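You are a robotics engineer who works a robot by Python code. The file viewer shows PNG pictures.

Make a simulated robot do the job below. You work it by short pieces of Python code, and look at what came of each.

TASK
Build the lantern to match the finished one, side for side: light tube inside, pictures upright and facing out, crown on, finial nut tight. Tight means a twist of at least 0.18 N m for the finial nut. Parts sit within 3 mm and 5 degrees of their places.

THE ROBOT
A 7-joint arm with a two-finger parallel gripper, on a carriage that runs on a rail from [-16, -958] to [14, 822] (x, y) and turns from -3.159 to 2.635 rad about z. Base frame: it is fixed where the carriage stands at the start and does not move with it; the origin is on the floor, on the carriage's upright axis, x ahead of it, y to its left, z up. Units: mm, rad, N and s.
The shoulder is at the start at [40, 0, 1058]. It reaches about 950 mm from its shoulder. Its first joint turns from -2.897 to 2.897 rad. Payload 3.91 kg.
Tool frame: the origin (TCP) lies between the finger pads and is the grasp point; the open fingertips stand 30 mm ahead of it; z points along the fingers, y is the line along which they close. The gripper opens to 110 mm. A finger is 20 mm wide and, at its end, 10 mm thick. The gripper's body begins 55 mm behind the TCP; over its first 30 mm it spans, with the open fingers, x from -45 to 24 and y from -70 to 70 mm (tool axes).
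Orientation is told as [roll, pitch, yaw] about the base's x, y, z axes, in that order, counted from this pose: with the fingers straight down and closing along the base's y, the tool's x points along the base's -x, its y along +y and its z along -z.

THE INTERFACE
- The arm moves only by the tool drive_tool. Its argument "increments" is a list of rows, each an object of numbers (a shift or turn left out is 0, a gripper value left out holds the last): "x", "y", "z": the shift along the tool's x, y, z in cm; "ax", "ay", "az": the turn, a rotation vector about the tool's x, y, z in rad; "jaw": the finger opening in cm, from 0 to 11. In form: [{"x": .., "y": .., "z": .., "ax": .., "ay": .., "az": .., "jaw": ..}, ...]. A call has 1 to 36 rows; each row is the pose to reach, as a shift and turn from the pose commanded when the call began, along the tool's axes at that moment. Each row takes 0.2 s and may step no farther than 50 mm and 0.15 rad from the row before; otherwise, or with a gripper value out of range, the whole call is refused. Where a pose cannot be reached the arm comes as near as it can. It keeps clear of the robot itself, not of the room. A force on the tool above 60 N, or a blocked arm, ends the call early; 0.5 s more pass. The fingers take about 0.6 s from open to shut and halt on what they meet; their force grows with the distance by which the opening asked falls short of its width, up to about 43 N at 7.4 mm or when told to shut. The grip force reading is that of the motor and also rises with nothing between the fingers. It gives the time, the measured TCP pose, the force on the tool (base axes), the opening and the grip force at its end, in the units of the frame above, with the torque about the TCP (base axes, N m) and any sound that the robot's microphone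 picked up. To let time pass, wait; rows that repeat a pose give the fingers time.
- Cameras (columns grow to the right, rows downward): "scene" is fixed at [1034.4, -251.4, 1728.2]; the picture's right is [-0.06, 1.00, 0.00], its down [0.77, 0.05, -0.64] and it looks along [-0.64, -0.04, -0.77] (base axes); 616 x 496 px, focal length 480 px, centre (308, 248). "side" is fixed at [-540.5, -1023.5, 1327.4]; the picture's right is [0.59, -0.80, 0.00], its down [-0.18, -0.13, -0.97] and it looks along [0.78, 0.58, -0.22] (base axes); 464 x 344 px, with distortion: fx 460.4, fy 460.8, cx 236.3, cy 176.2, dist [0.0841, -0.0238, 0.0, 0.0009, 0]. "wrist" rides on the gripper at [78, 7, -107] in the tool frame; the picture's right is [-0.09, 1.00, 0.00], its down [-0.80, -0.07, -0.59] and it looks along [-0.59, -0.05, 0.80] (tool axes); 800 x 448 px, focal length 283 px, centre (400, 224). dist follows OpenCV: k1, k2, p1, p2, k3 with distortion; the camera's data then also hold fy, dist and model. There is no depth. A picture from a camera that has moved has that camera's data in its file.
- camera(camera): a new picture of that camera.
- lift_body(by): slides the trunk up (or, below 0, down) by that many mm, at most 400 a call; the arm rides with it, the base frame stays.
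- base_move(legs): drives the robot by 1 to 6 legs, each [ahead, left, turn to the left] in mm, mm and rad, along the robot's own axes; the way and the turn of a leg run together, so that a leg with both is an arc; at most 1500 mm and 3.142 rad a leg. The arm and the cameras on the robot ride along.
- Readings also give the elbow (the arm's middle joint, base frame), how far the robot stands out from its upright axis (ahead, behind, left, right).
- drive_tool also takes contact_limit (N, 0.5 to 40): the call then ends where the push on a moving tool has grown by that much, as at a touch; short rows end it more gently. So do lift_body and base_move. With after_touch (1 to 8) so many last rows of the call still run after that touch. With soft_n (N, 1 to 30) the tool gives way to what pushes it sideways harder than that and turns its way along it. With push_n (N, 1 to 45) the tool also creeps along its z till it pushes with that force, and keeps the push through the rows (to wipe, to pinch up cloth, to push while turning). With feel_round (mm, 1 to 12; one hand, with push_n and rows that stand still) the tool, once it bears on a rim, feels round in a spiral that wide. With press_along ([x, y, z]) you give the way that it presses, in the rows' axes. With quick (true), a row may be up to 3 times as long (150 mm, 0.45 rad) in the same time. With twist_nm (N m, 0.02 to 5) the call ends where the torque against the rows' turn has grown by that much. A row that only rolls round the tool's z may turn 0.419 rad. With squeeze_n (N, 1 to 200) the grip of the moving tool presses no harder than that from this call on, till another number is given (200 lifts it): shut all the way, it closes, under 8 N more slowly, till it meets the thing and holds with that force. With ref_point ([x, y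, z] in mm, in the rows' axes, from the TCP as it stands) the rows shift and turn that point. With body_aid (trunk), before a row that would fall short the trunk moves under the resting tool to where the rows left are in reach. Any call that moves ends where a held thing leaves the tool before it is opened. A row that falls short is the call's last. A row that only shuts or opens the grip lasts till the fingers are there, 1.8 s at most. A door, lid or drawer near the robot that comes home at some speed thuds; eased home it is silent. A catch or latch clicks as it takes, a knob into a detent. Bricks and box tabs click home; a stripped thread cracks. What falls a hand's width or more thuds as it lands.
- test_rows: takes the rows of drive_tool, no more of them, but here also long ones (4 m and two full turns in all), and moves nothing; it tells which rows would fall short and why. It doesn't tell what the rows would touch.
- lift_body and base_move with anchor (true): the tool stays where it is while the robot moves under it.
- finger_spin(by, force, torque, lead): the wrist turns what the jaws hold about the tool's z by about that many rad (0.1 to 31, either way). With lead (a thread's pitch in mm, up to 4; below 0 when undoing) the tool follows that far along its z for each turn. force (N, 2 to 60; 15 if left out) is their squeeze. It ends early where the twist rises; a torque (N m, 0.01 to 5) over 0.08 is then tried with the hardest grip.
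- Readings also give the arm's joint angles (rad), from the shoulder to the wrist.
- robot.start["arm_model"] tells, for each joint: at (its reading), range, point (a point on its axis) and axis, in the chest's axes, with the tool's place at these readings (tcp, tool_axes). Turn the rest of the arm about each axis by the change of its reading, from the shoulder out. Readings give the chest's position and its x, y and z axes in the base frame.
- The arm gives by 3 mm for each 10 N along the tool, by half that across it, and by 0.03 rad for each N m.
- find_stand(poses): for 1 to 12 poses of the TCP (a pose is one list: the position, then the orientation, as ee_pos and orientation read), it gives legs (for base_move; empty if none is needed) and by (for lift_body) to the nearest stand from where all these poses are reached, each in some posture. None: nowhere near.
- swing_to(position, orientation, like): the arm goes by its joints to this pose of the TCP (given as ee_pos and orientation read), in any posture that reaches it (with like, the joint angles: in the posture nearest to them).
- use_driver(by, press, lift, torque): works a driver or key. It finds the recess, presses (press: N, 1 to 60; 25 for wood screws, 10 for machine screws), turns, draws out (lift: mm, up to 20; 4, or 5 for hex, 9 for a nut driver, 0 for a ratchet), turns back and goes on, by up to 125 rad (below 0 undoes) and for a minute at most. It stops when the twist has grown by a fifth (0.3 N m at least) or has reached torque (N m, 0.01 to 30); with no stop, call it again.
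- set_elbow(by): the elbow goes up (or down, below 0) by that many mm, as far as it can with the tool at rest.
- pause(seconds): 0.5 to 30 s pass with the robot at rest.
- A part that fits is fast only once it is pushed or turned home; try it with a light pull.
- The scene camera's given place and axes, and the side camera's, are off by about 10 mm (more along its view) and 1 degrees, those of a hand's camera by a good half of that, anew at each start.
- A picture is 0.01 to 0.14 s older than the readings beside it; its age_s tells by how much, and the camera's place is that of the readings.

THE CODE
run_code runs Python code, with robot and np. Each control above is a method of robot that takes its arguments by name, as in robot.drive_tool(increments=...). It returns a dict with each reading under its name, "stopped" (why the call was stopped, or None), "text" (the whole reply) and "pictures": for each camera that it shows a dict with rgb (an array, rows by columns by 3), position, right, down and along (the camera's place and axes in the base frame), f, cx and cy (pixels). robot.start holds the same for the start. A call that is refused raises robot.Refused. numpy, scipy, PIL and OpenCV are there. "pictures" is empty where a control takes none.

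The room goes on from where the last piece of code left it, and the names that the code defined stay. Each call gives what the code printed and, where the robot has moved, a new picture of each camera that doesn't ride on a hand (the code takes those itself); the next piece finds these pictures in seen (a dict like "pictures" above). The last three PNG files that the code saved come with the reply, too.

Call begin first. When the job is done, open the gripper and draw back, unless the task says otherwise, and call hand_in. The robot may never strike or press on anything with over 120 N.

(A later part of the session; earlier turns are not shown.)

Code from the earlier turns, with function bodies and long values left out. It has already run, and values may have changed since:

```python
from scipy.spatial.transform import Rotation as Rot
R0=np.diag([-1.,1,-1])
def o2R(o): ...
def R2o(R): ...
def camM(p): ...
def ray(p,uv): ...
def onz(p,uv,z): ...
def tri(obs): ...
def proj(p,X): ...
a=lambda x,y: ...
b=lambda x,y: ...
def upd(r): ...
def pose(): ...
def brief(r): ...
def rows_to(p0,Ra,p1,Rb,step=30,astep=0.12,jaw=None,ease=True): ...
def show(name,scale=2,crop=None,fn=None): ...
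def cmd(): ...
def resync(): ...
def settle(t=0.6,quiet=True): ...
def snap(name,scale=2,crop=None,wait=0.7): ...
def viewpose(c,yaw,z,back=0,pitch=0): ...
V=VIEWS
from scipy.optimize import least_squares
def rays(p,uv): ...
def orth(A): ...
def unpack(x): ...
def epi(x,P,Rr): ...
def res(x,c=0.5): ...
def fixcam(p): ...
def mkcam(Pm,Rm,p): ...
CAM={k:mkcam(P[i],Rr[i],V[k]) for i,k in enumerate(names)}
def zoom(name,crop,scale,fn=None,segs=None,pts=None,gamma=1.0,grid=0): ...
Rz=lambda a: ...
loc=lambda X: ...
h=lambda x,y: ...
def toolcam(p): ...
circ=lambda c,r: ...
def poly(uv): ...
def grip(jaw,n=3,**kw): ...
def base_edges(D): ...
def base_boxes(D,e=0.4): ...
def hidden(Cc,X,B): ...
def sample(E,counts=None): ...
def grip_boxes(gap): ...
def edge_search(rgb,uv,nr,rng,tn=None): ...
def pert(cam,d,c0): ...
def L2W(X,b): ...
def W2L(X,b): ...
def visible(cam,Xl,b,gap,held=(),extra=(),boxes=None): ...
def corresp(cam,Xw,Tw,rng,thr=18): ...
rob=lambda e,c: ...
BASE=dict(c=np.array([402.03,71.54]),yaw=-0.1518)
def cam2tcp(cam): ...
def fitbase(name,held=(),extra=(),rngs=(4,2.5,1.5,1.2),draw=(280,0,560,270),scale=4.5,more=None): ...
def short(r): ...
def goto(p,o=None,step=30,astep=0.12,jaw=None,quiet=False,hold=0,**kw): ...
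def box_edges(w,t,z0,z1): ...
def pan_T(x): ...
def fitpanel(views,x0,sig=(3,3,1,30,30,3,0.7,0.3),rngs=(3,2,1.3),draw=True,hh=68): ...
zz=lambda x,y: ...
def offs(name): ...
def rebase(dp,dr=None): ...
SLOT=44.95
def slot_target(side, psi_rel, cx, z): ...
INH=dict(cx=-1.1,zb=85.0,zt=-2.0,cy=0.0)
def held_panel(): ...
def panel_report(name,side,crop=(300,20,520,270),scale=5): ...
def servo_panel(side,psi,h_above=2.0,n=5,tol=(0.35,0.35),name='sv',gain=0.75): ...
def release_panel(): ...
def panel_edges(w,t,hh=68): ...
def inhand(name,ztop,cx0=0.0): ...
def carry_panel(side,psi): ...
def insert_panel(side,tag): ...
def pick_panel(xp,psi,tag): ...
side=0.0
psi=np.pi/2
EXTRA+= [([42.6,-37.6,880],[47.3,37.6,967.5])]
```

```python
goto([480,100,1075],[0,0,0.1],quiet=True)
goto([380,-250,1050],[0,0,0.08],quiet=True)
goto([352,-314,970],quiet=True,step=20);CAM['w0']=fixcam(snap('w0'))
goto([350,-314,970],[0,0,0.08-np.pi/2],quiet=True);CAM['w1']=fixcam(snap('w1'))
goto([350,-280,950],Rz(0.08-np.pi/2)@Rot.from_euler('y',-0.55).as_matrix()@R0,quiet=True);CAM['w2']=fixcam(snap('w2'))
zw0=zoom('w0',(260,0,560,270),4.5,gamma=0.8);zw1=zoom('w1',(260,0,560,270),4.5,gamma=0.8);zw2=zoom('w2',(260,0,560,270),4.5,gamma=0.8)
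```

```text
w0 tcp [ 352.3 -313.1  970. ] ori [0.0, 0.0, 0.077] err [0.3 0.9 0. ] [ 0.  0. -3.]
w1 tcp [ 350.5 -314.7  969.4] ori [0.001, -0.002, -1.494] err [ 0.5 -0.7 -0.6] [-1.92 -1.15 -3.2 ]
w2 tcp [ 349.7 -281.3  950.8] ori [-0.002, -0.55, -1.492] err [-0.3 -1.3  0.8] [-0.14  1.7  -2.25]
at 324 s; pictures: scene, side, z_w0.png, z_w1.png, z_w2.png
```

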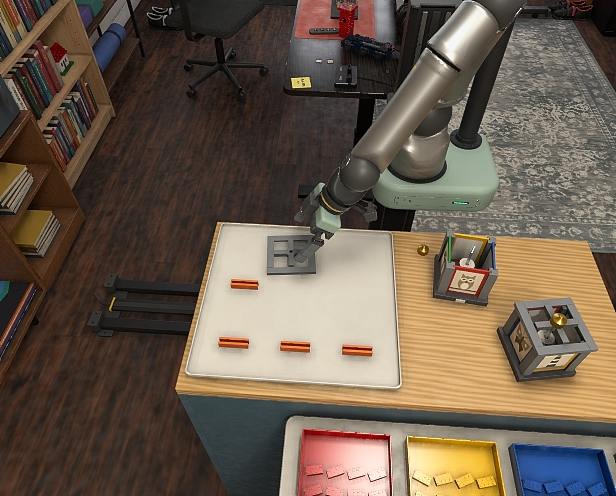

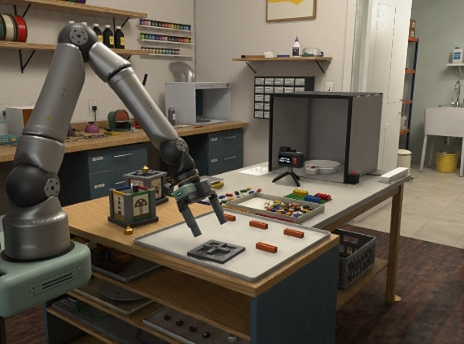

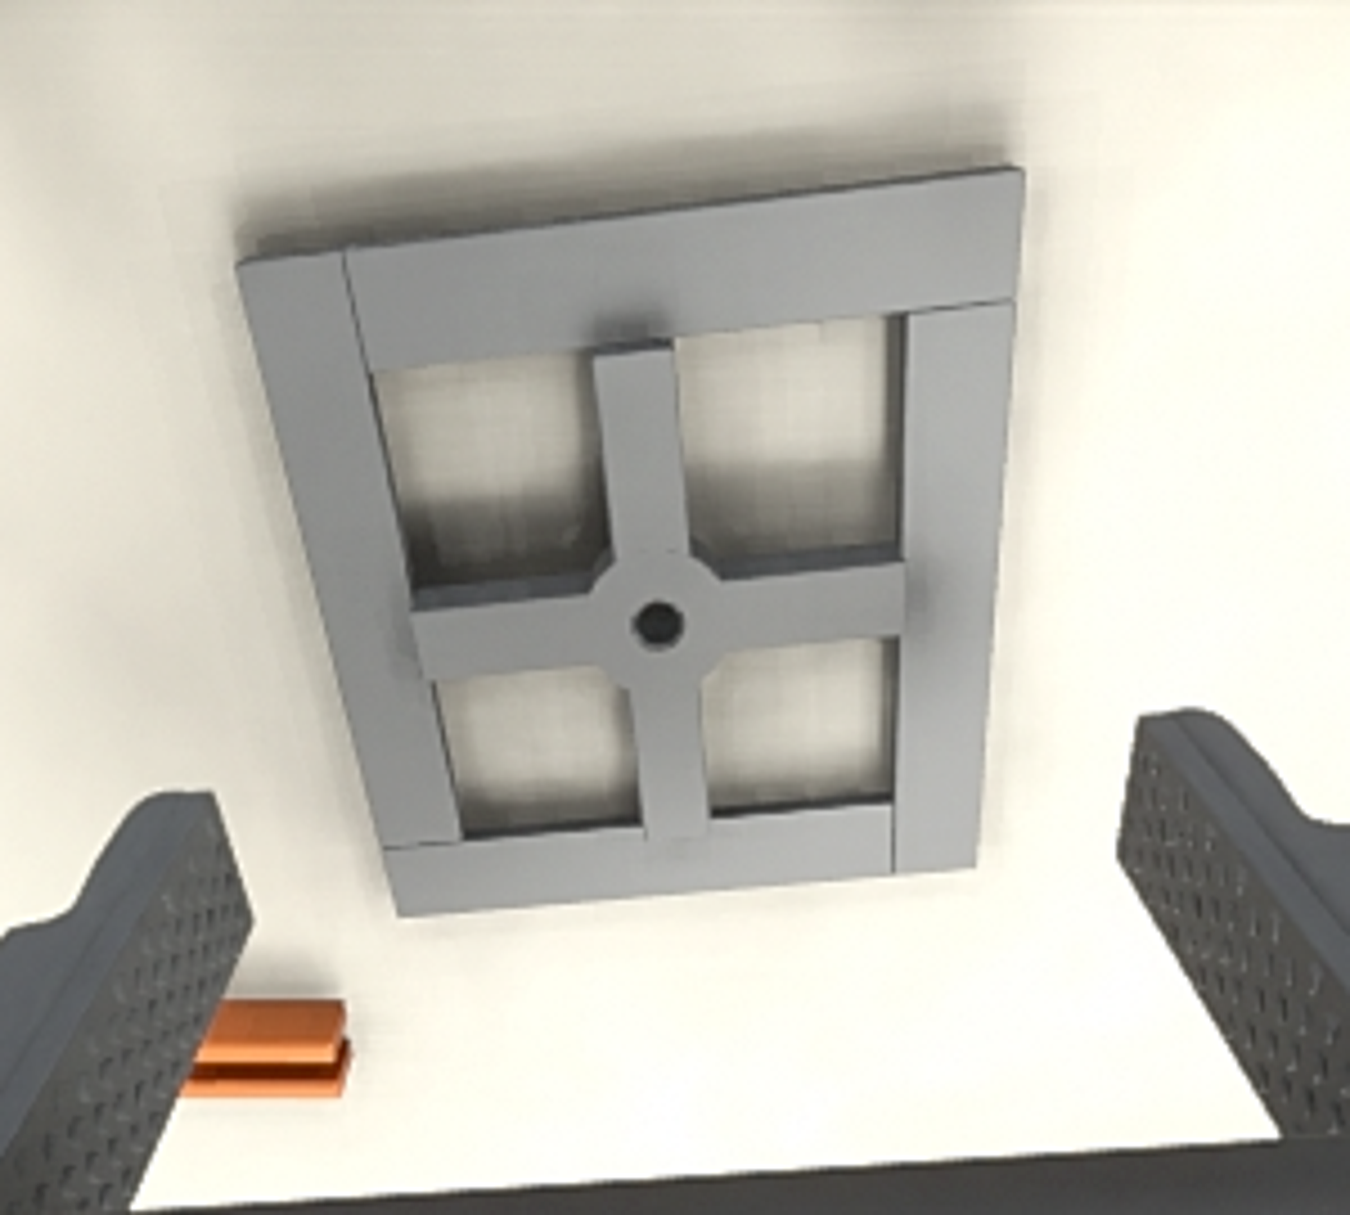

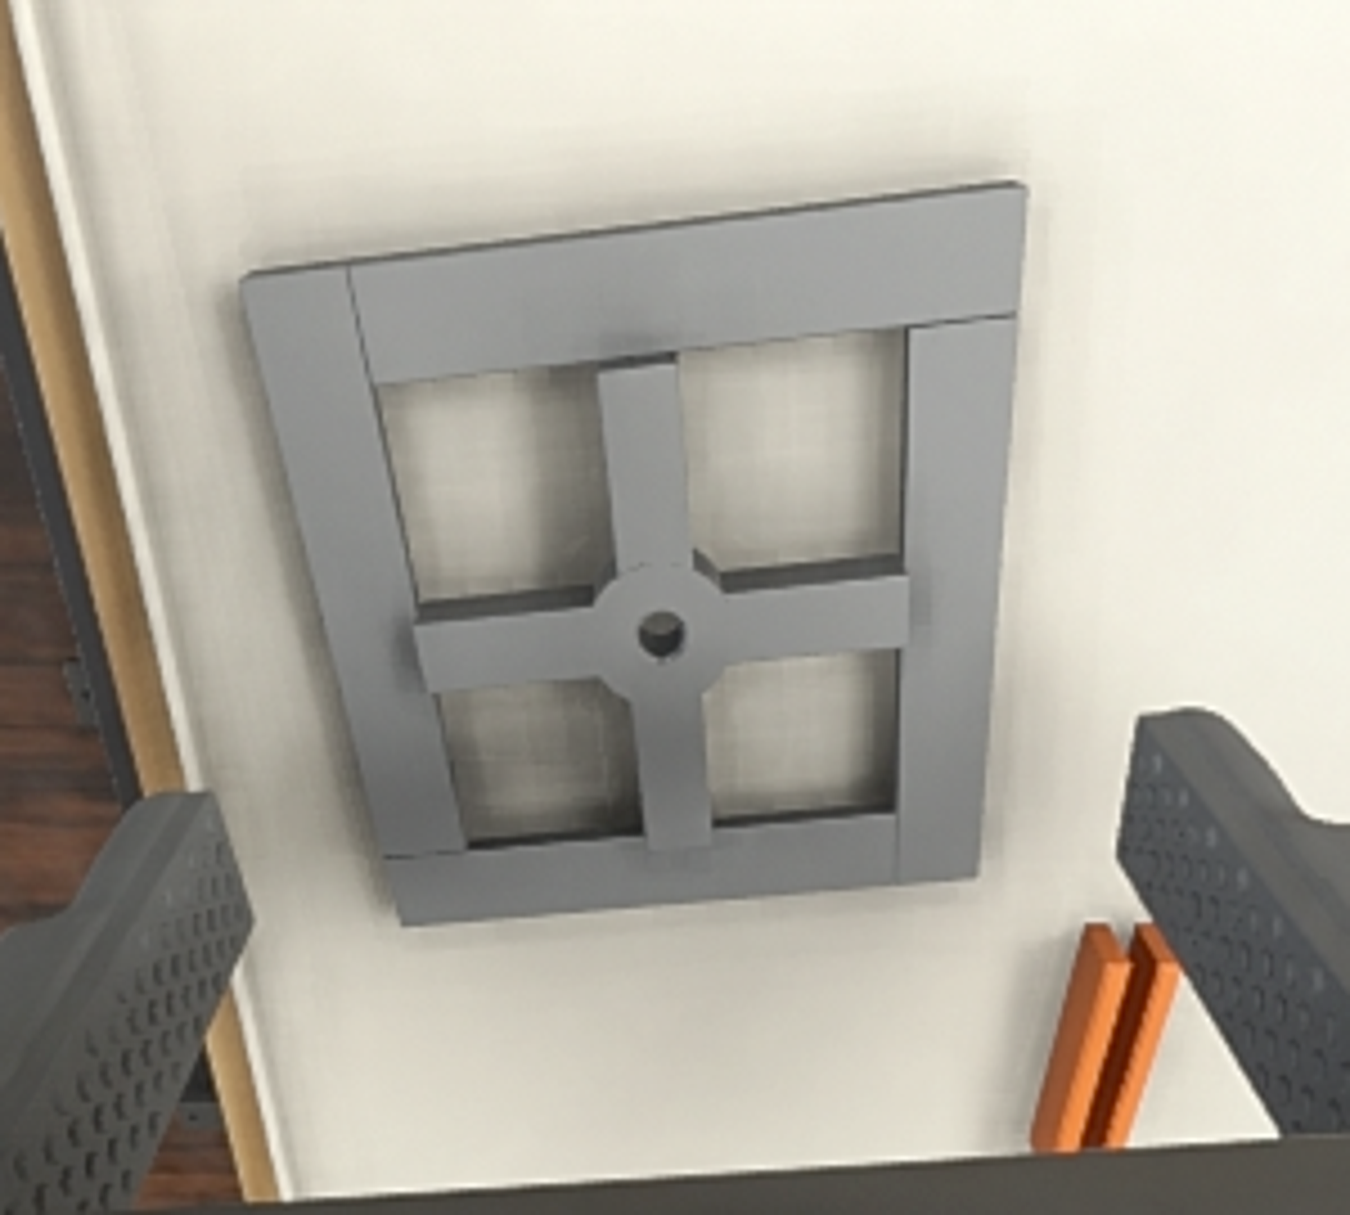

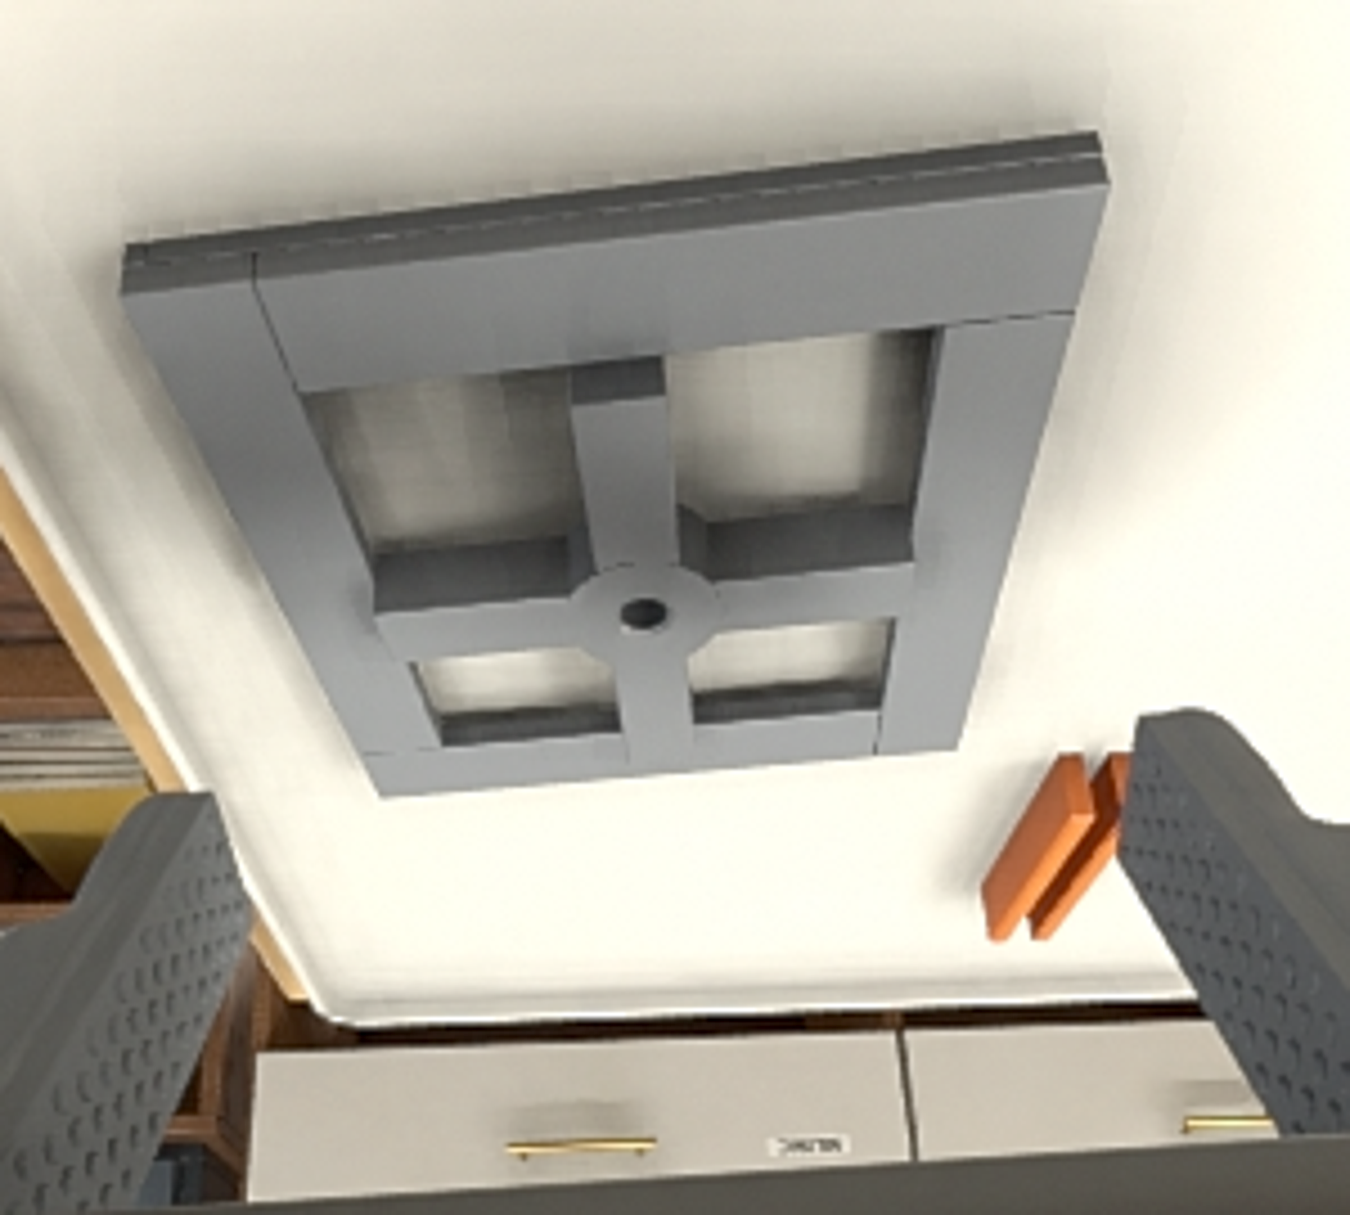

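```python
w0,w1,w2=CAM['w0'],CAM['w1'],CAM['w2']
cc={'--':tri([(w0,zw0(237,267)),(w1,zw1(401,925)),(w2,zw2(382,797))]),
'-+':tri([(w0,zw0(1024,170)),(w1,zw1(241,282)),(w2,zw2(121,294))]),
'+-':tri([(w0,zw0(398,917)),(w1,zw1(978,876)),(w2,zw2(957,749))]),
'++':tri([(w0,zw0(975,867)),(w1,zw1(1027,187)),(w2,zw2(1109,183))])}
for k in cc: print(k,*cc[k])
hub=tri([(w0,zw0(659,625)),(w1,zw1(662,635)),(w2,zw2(644,615))]);print('hub',*hub)
cen=np.mean([cc[k][0] for k in cc],0)
ex=(cc['++'][0]+cc['+-'][0]-cc['-+'][0]-cc['--'][0])/2; ey=(cc['++'][0]-cc['+-'][0]+cc['-+'][0]-cc['--'][0])/2
cyaw=(np.arctan2(ex[1],ex[0])+np.arctan2(-ey[0],ey[1]))/2;print(cen,ex,ey,cyaw)
CR=dict(c=cen[:2],yaw=cyaw)
def onplane(cam,uv,b,axis,val):
    o_,d_=ray(cam,uv);ol=W2L(o_,b);dl=d_@Rz(b['yaw']);return ol+dl*(val-ol[axis])/dl[axis]
hw=np.linalg.norm(ex)/2
print('edge heights',[onplane(w2,zw2(*q),CR,1,hw) for q in[(1109,183),(1102,153),(1098,131),(121,294),(126,243)]])
for q in [(594,355),(674,347),(413,613),(425,681),(590,594),(722,581),(632,625),(686,625),(639,625),(680,625)]: print(q,W2L(onz(w0,zw0(*q),hub[0][2]),CR))
for q in [(370,373),(908,313),(462,840),(893,805)]: print(q,W2L(onz(w0,zw0(*q),cen[2]),CR))
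print('bar bottom',onplane(w2,zw2(911,505),CR,1,6),onplane(w2,zw2(913,561),CR,1,6))
f0_,f1_=CAM['f0'],CAM['f1']
print('model crown corner',*tri([(f0_,zw0(238,324)),(f1_,zw0(234,462))]),*tri([(f0_,zw0(1089,277)),(f1_,zw0(1085,408))]))
print('model bar end',*tri([(f0_,zw0(621,444)),(f1_,zw0(620,566))]))
print('model nut tip',*tri([(f0_,zw0(673,790)),(f1_,zw0(672,851))]),'rim',*tri([(f0_,zw0(579,762)),(f1_,zw0(588,802))]),*tri([(f0_,zw0(766,752)),(f1_,zw0(752,796))]))
```

```text
-- [ 298.88 -374.37  873.25] [0.34 0.18 0.21]
-+ [ 288.93 -263.8   872.53] [0.52 0.42 0.11]
+- [ 409.92 -364.88  873.13] [0.61 0.43 0.39]
++ [ 400.17 -253.91  872.78] [0.59 0.27 0.33]
hub [ 349.55 -314.1   880.18] [0.46 0.36 0.19]
[ 349.48 -314.24  872.92] [111.14   9.69   0.07] [ -9.85 110.77  -0.53] 0.08782207285289823
edge heights [array([ 55.9 ,  55.78, 873.32]), array([ 56.  ,  55.78, 868.52]), array([ 56.19,  55.78, 864.95]), array([-55.62,  55.78, 872.98]), array([-55.91,  55.78, 864.61])]
(594, 355) [-40.7   -5.52 880.18]
(674, 347) [-40.57   5.99 880.18]
(413, 613) [ -6.34 -39.   880.18]
(425, 681) [  5.19 -39.35 880.18]
(590, 594) [ -6.52 -10.23 880.18]
(722, 581) [ -6.47  10.86 880.18]
(632, 625) [ -0.82  -4.06 880.18]
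(686, 625) [  0.07   4.64 880.18]
(639, 625) [ -0.7   -2.94 880.18]
(680, 625) [ -0.03   3.68 880.18]
(370, 373) [-40.45 -39.53 872.92]
(908, 313) [-40.33  40.4  872.92]
(462, 840) [ 39.53 -40.16 872.92]
(893, 805) [ 40.24  39.97 872.92]
bar bottom [ 40.59   6.   869.88] [ 39.61   6.   880.09]
model crown corner [527.41 132.1  973.75] [0.76 0.76] [510.41 242.26 973.76] [0.7 0.7]
model bar end [535.37 183.92 980.64] [0.84 0.84]
model nut tip [ 574.35  195.54 1002.83] [0.69 0.69] rim [576.56 182.32 992.39] [0.6 0.6] [571.45 208.84 993.76] [0.67 0.67]
at 324 s; pictures: none, as the robot has not moved
```

```python
CH,CI,CB,CZ=55.7,40.1,5.85,7.1
def crown_edges():
    E=[]
    for k in range(4):
        Rr=Rz(k*np.pi/2);f=lambda *a:tuple(Rr@np.array(a,float))
        E.append((f(CH,-CH,0),f(CH,CH,0),'o'))
        E.append((f(CI,CB+2,0),f(CI,CI,0),'i'));E.append((f(CI,-CB-2,0),f(CI,-CI,0),'i'))
        for s_ in(1,-1):E.append((f(12,s_*CB,CZ),f(CI,s_*CB,CZ),'b'))
    return E
def crown_boxes(e=0.3):
    return [([-CI,-CB+e,-5],[CI,CB-e,CZ-e]),([-CB+e,-CI,-5],[CB-e,CI,CZ-e])]
def fitcrown(cam,gap,x0,sig,rngs=(3,2,1.3),draw=True,fn='crown.png',crop=(240,0,580,270),extra=()):
    # x: position of the frame top's centre, then rotation vector parts (roll,pitch,yaw in mrad), in cam's world
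    E=crown_edges();Xl,Tl,KK,_=sample(E);x=np.array(x0,float)
    T=lambda x:(x[:3],Rz(x[5]/1000)@Rot.from_rotvec([x[3]/1000,x[4]/1000,0]).as_matrix())
    for rng in rngs:
        t,Rr=T(x);Xw=Xl@Rr.T+t;uv=proj(cam,Xw)
        ok=(uv[:,0]>4)&(uv[:,0]<795)&(uv[:,1]>4)&(uv[:,1]<300)
        ok&=~hidden((cam['position']-t)@Rr,Xl,crown_boxes()+list(extra))
        tc=toolcam(cam); Xt=((Xw-cam['position'])@camM(cam).T)@camM(tc)+tc['position']
        ok&=~hidden(tc['position'],Xt,grip_boxes(gap))
        q,nr,g=corresp(cam,Xw,Tl@Rr.T,rng);ok&=g
        def f(x):
            t,Rr=T(x);return ((proj(cam,Xl[ok]@Rr.T+t)-q[ok])*nr[ok]).sum(1)
        x=least_squares(lambda x:np.r_[rob(f(x),0.25*rng+0.1)*0.7,(x-x0)/np.array(sig)],x).x
    print('crown',x,'n',ok.sum(),'med',np.median(abs(f(x))).round(2))
    if draw:
        t,Rr=T(x);segs=[tuple(proj(cam,np.array([a_,b_])@Rr.T+t)) for a_,b_,_ in E]+poly(proj(cam,circ([0,0,CZ],3.4)@Rr.T+t))
        zoom(cam,crop,4.2,fn=fn,segs=segs,gamma=0.8)
    return x
for k in('w0','w1','w2'): fitcrown(CAM[k],110,[*CR['c'],873,0,0,CR['yaw']*1000],(3,3,1,2,2,20),draw=False)
gp=L2W(np.array([26,0,0.]),CR)
goto([gp[0],gp[1],965],[0,0,0.08-np.pi/2],quiet=True)
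goto([gp[0],gp[1],950],[0,0,CR['yaw']],jaw=28,quiet=True)
goto([gp[0],gp[1],918],step=10,quiet=True)
CAM['w3']=fixcam(snap('w3'))
xc=fitcrown(CAM['w3'],28,[*CR['c'],873,0,0,CR['yaw']*1000],(3,3,1,2,2,20))
tp,tR=cam2tcp(CAM['w3']);print('crown in tool',tR.T@(xc[:3]-tp),R2o(tR)*1000)
```

```text
crown [ 348.67 -314.23  873.93   -0.58    0.8    87.59] n 159 med 0.14
crown [ 349.67 -313.6   874.41   -1.63    0.01   86.6 ] n 152 med 0.18
crown [ 349.46 -313.39  874.11   -0.04    0.17   87.07] n 150 med 0.1
w3 tcp [ 375.  -311.9  918.5] ori [0.0, 0.001, 0.083] err [-0.38  0.06  0.5 ] [-0.09  1.   -4.82]
crown [ 349.42 -313.75  874.63   -0.52   -0.59   87.27] n 114 med 0.11
crown in tool [25.36  0.23 43.8 ] [-1.14  1.45 83.15]
at 331 s; pictures: scene, side, w3.png, crown.png
```

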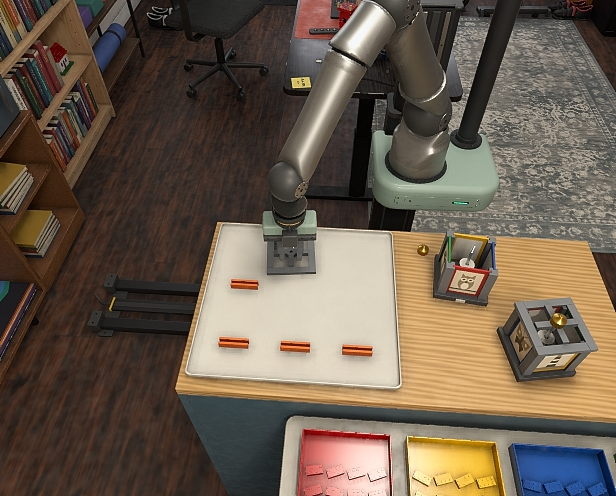

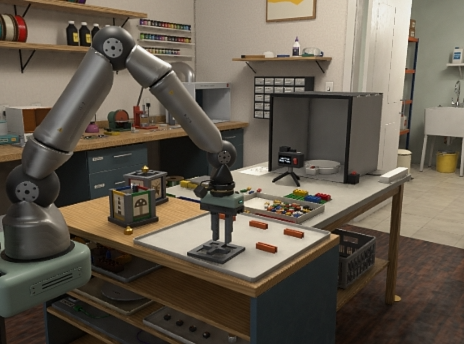

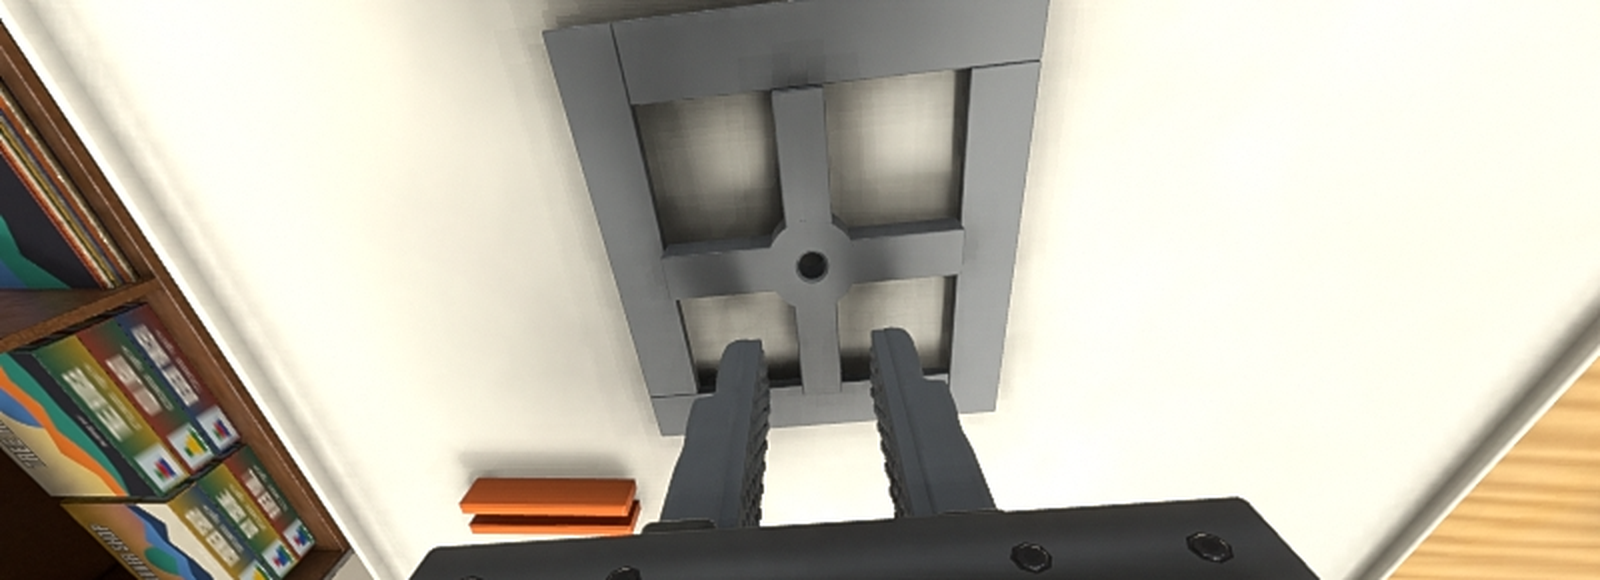

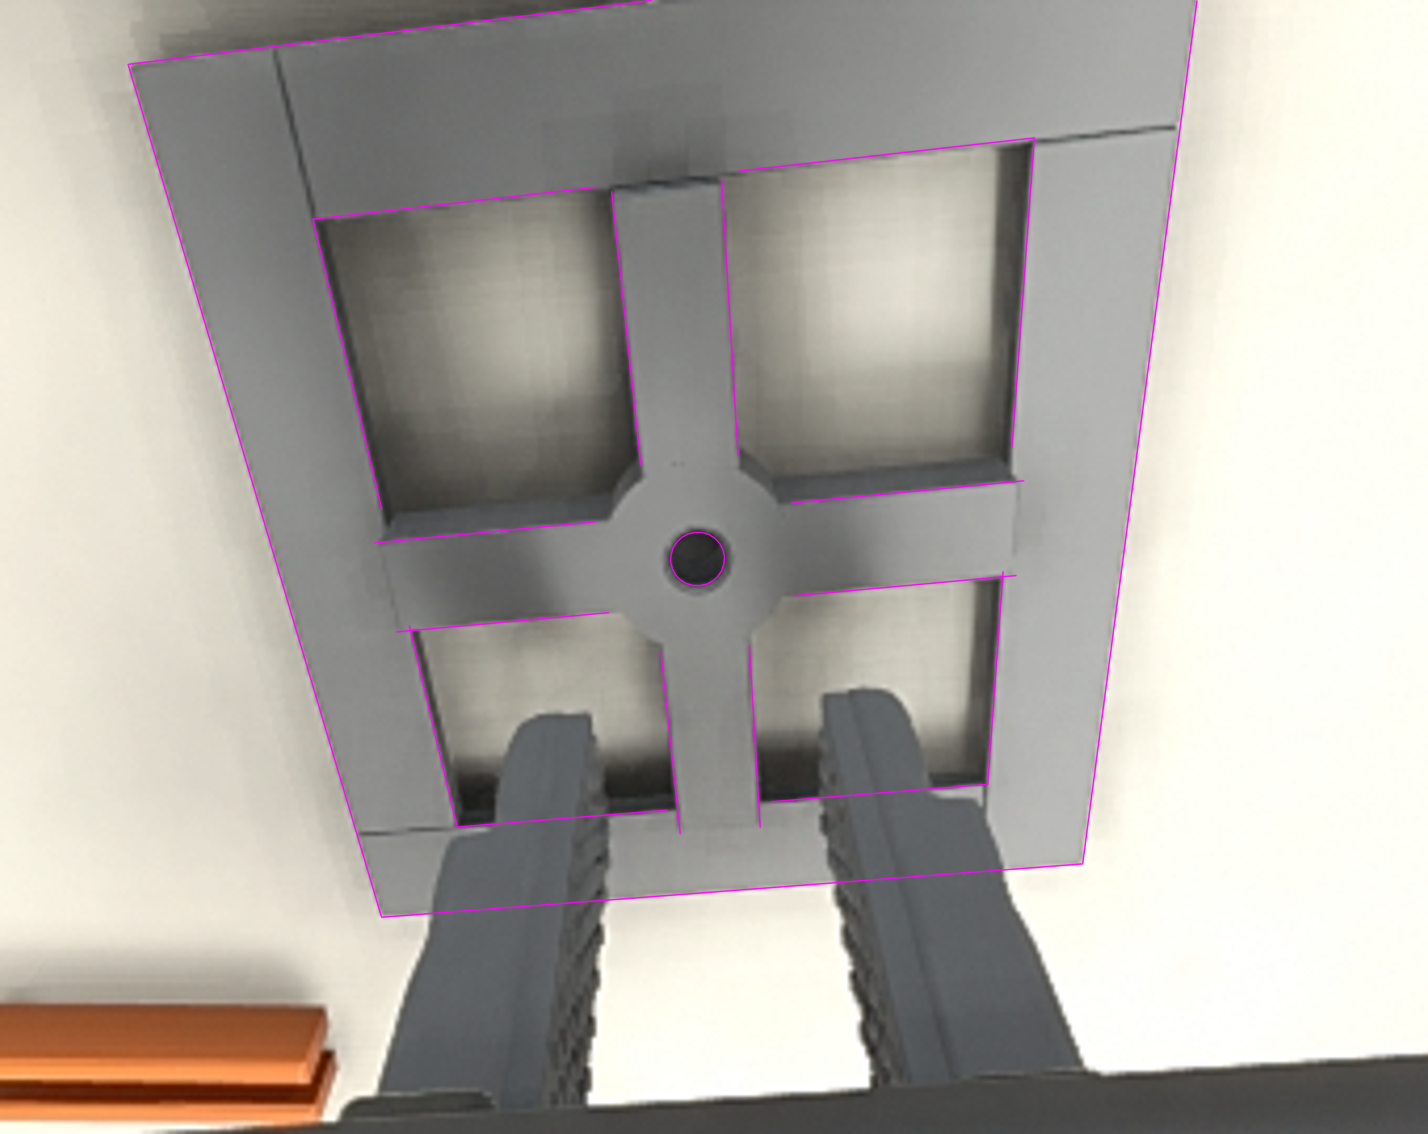

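```python
r=goto([gp[0],gp[1],897.5],[0,0,CR['yaw']+0.003],step=3,contact_limit=4)
grip(0,squeeze_n=200)
CAM['w4']=fixcam(snap('w4'))
RN=o2R([0,0,0])
def crown_inhand(name,x0,draw=True):
    tc=toolcam(V[name]);cam=mkcam(RN@tc['position'],RN@camM(tc).T,V[name])
    return fitcrown(cam,V[name]['gap'],x0,(3,3,3,30,30,30),rngs=(4,2.5,1.5,1.2),draw=draw)
xh=crown_inhand('w4',[-26,0,-23.5,0,0,0],False)
p_,_=cmd();r=goto(p_+[0,0,40],step=5,hold=2)
snap('w5');xh=crown_inhand('w5',xh)
r=settle(1.5,False);short(r)
snap('w6');xh=crown_inhand('w6',xh)
```

```text
t 333.3 pos [374.0, -312.3, 897.8] ori [-0.001, 0.001, 0.083] F [-1.0, 0.8, -0.4] T [-0.04, 0.02, 0.01] gap 28.2 gf 0.1 stop None
t 334.3 pos [374.1, -312.2, 897.7] ori [-0.001, -0.001, 0.092] F [-0.6, 0.0, 0.0] T [0.05, 0.01, -0.01] gap 10.9 gf 42.9 stop None
w4 tcp [ 374.1 -312.2  897.7] ori [-0.001, -0.001, 0.092] err [-1.28 -0.24  0.2 ] [-0.9  -1.09  1.18]
crown [-24.83   0.   -23.98   1.27  -3.28  -3.72] n 102 med 0.09
t 337.5 pos [375.3, -312.2, 938.0] ori [-0.001, -0.001, 0.092] F [-0.5, 0.2, -0.1] T [0.01, 0.04, -0.01] gap 10.9 gf 42.8 stop None
w5 tcp [ 375.2 -312.1  937.8] ori [-0.001, -0.001, 0.092] err [-0.18 -0.14  0.3 ] [-0.9  -1.09  1.18]
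crown [-24.8   -0.01 -24.06  -0.14  -3.7   -2.82] n 103 med 0.09
t 339.7 pos [375.2, -312.1, 937.9] ori [-0.001, -0.001, 0.092] F [0.3, 0.7, -0.2] T [0.0, -0.01, 0.01] gap 10.9 gf 43.1 stop None
mean force: [-0.3, 0.06, -0.75]
w6 tcp [ 375.2 -312.1  937.9] ori [-0.001, -0.001, 0.092] err [-0.18 -0.14  0.4 ] [-0.9  -1.09  1.18]
crown [-24.8   -0.03 -24.05  -0.04  -3.5   -2.45] n 106 med 0.1
at 340 s; pictures: scene, side, w5.png, w6.png, crown.png
```

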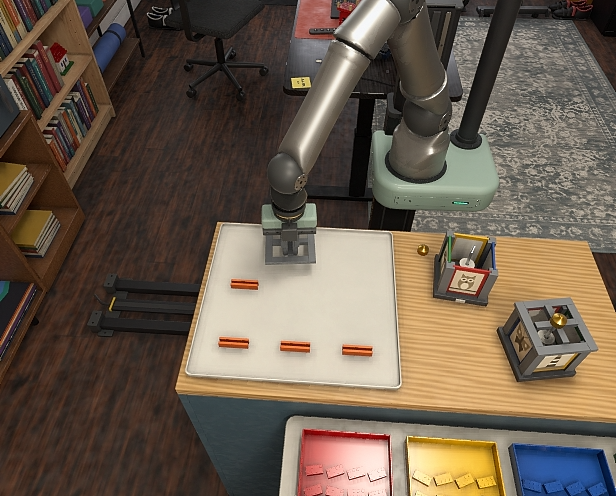

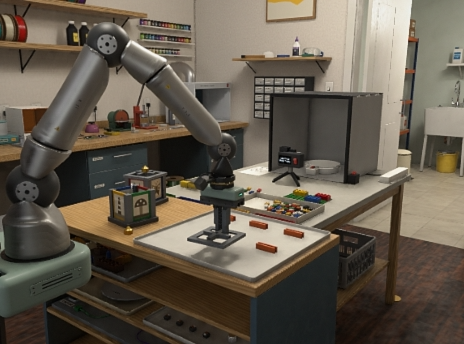

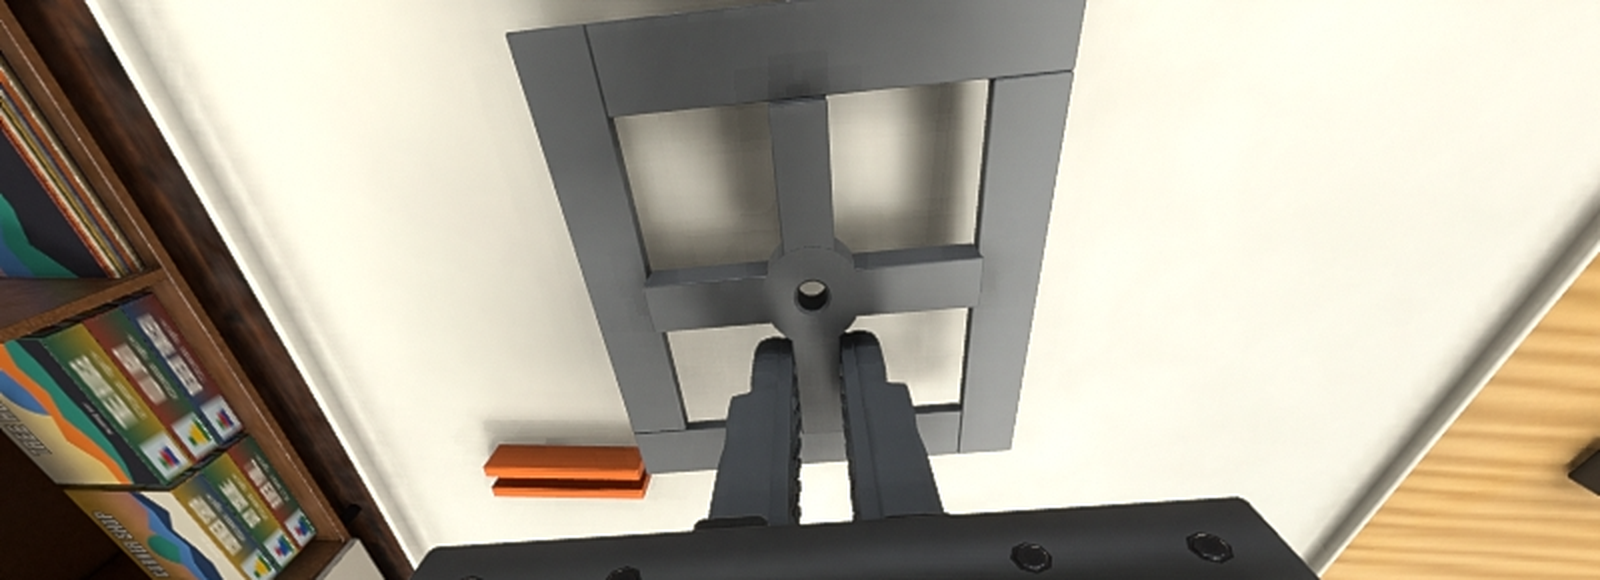

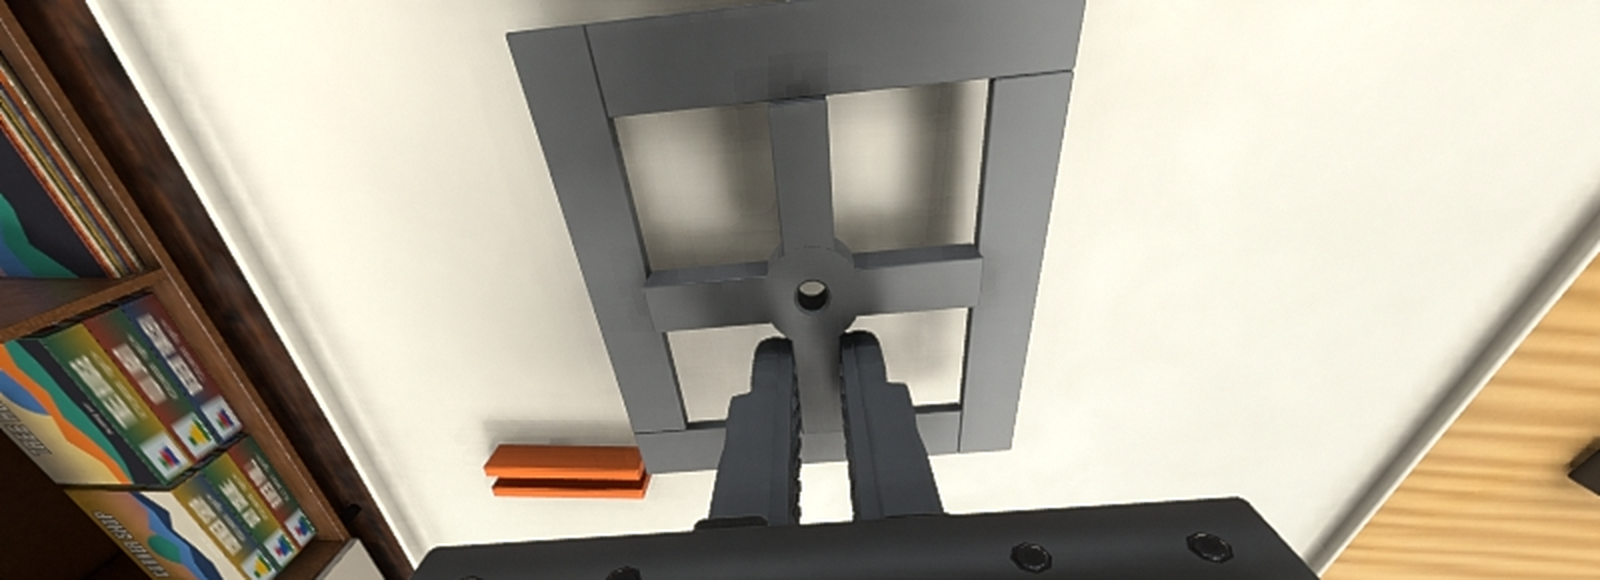

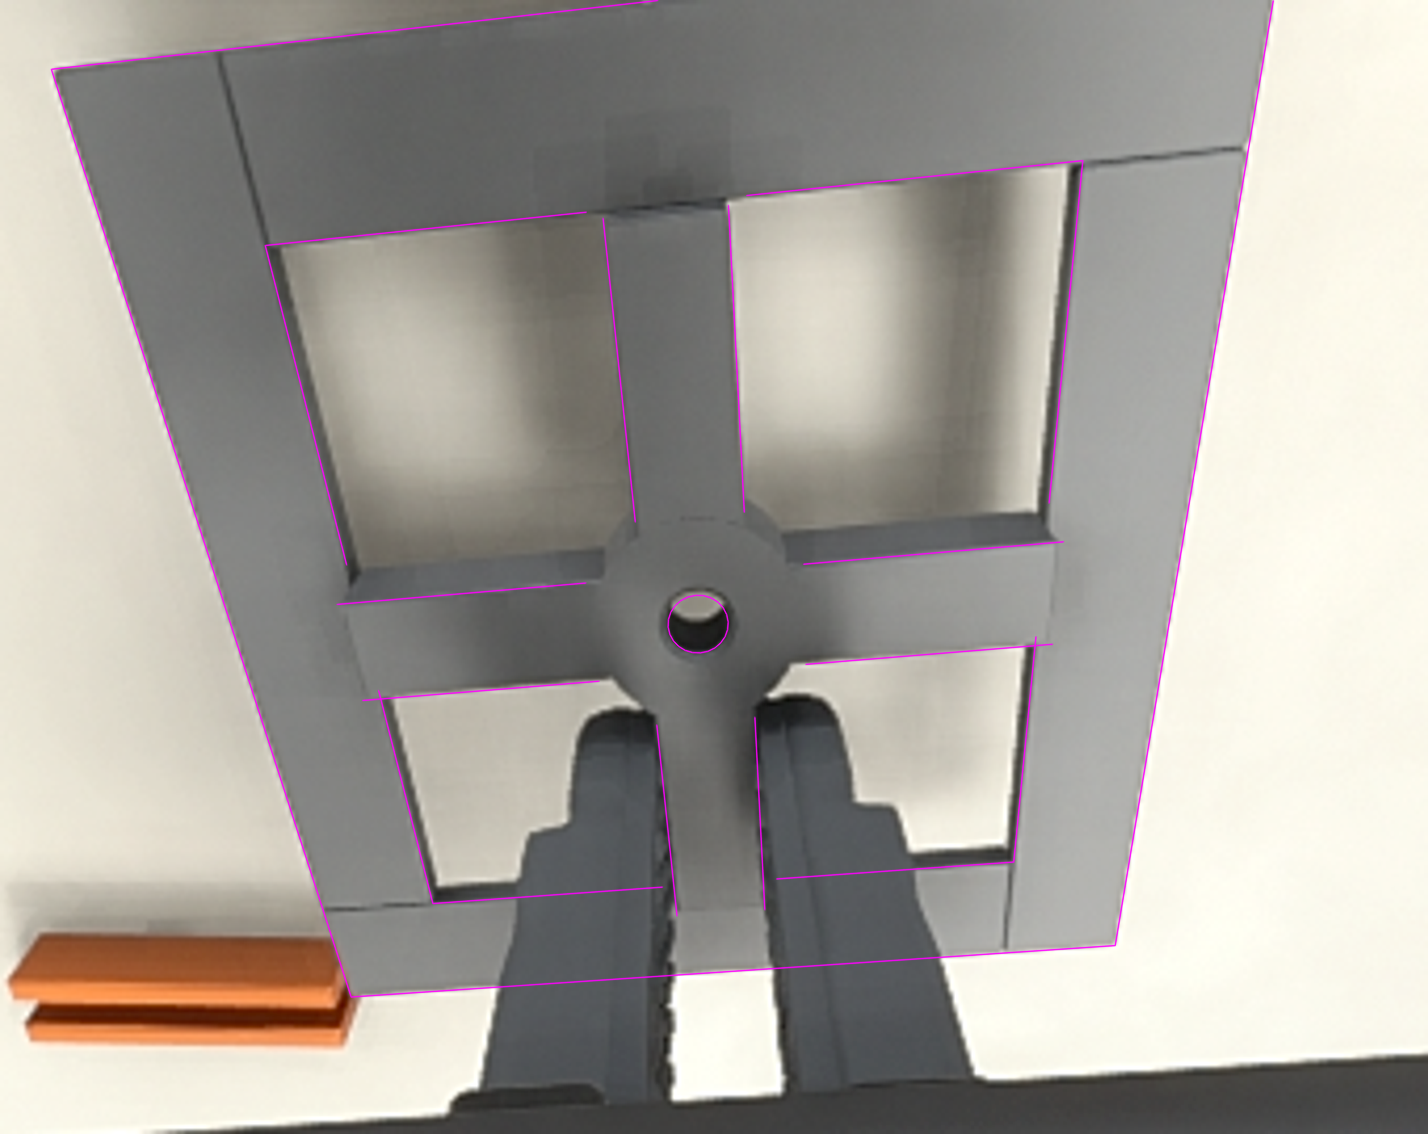

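```python
cxh=24.8
HC=[]
for lo,hi in [((39,-57),(57,57)),((-57,-57),(-39,57)),((-57,39),(57,57)),((-57,-57),(57,-39))]: HC.append(([cxh+lo[0],lo[1],23],[cxh+hi[0],hi[1],33]))
for lo,hi in [((-41,-7),(41,7)),((-7,-41),(7,41)),((-12,-12),(12,12))]: HC.append(([cxh+lo[0],lo[1],16],[cxh+hi[0],hi[1],30]))
_be=base_edges
def base_edges(D):
    E=_be(D)
    return E
def crown_report(name,crop=(240,0,580,270),scale=4.2):
    def more(cam):
        return poly(proj(cam,circ([*BASE['c'],990],2.5)))
    tp,tR=fitbase(name,HC,EXTRA,draw=crop,scale=scale,more=more)
    hb=tp+tR@np.array([cxh,0,29.0]); ye=R2o(tR)[2]+xh[5]/1000-BASE['yaw']
    print(' hub bottom - rod top',hb-np.r_[BASE['c'],990.2],'yaw err',ye*1000,'tilt',R2o(tR)[:2]*1000)
    return hb-np.r_[BASE['c'],990.2],ye
p_,_=cmd();goto([p_[0],p_[1],1065],step=20,quiet=True)
Rb=o2R([0,0,BASE['yaw']+0.002]);tg=np.r_[BASE['c'],1065]-Rb@np.array([cxh,0,0])
goto(tg,Rb,step=25,quiet=True)
snap('w7');crown_report('w7')
goto([*tg[:2],1026],step=8,quiet=True)
snap('w8');crown_report('w8');xh=crown_inhand('w8',xh,False)
zoom('w7',(240,0,580,270),3);zoom('w8',(240,0,580,270),3,fn='raw8.png');crown_report('w8')
```

```text
w7 tcp [ 426.4   67.4 1063.6] ori [0.001, -0.001, -0.151] err [-0.15 -0.44 -1.4 ] [ 0.84 -1.14 -1.2 ]
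w7 fit n 33 of 48 med 0.08 d [ 0.42 -0.57 -0.26  0.01  0.02  0.46] | true-cmd [ 0.45 -0.86 -0.92] [ 1.61 -0.59 -0.68]
 hub bottom - rod top [ 0.46 -0.79 44.87] yaw err -1.130392854795076 tilt [ 1.68 -0.35]
w8 tcp [ 427.    65.8 1025.7] ori [0.001, -0.001, -0.151] err [ 0.45 -2.04 -0.3 ] [ 0.84 -1.14 -1.2 ]
w8 fit n 24 of 43 med 0.14 d [-1.37  0.94 -0.21  0.07 -0.01 -7.36] | true-cmd [-0.71 -1.17  0.01] [ 1.62 -0.81 -7.48]
 hub bottom - rod top [-0.66 -0.94  6.79] yaw err -7.930071818198242 tilt [ 1.73 -0.56]
crown [-24.75  -0.1  -24.09   1.28  -3.78  -1.44] n 109 med 0.16
w8 fit n 24 of 43 med 0.14 d [-1.37  0.94 -0.21  0.07 -0.01 -7.36] | true-cmd [-0.71 -1.17  0.01] [ 1.62 -0.81 -7.48]
 hub bottom - rod top [-0.66 -0.94  6.79] yaw err -6.92397235353287 tilt [ 1.73 -0.56]
at 350 s; pictures: scene, side, z_w7.png, raw8.png, z_w8.png
```

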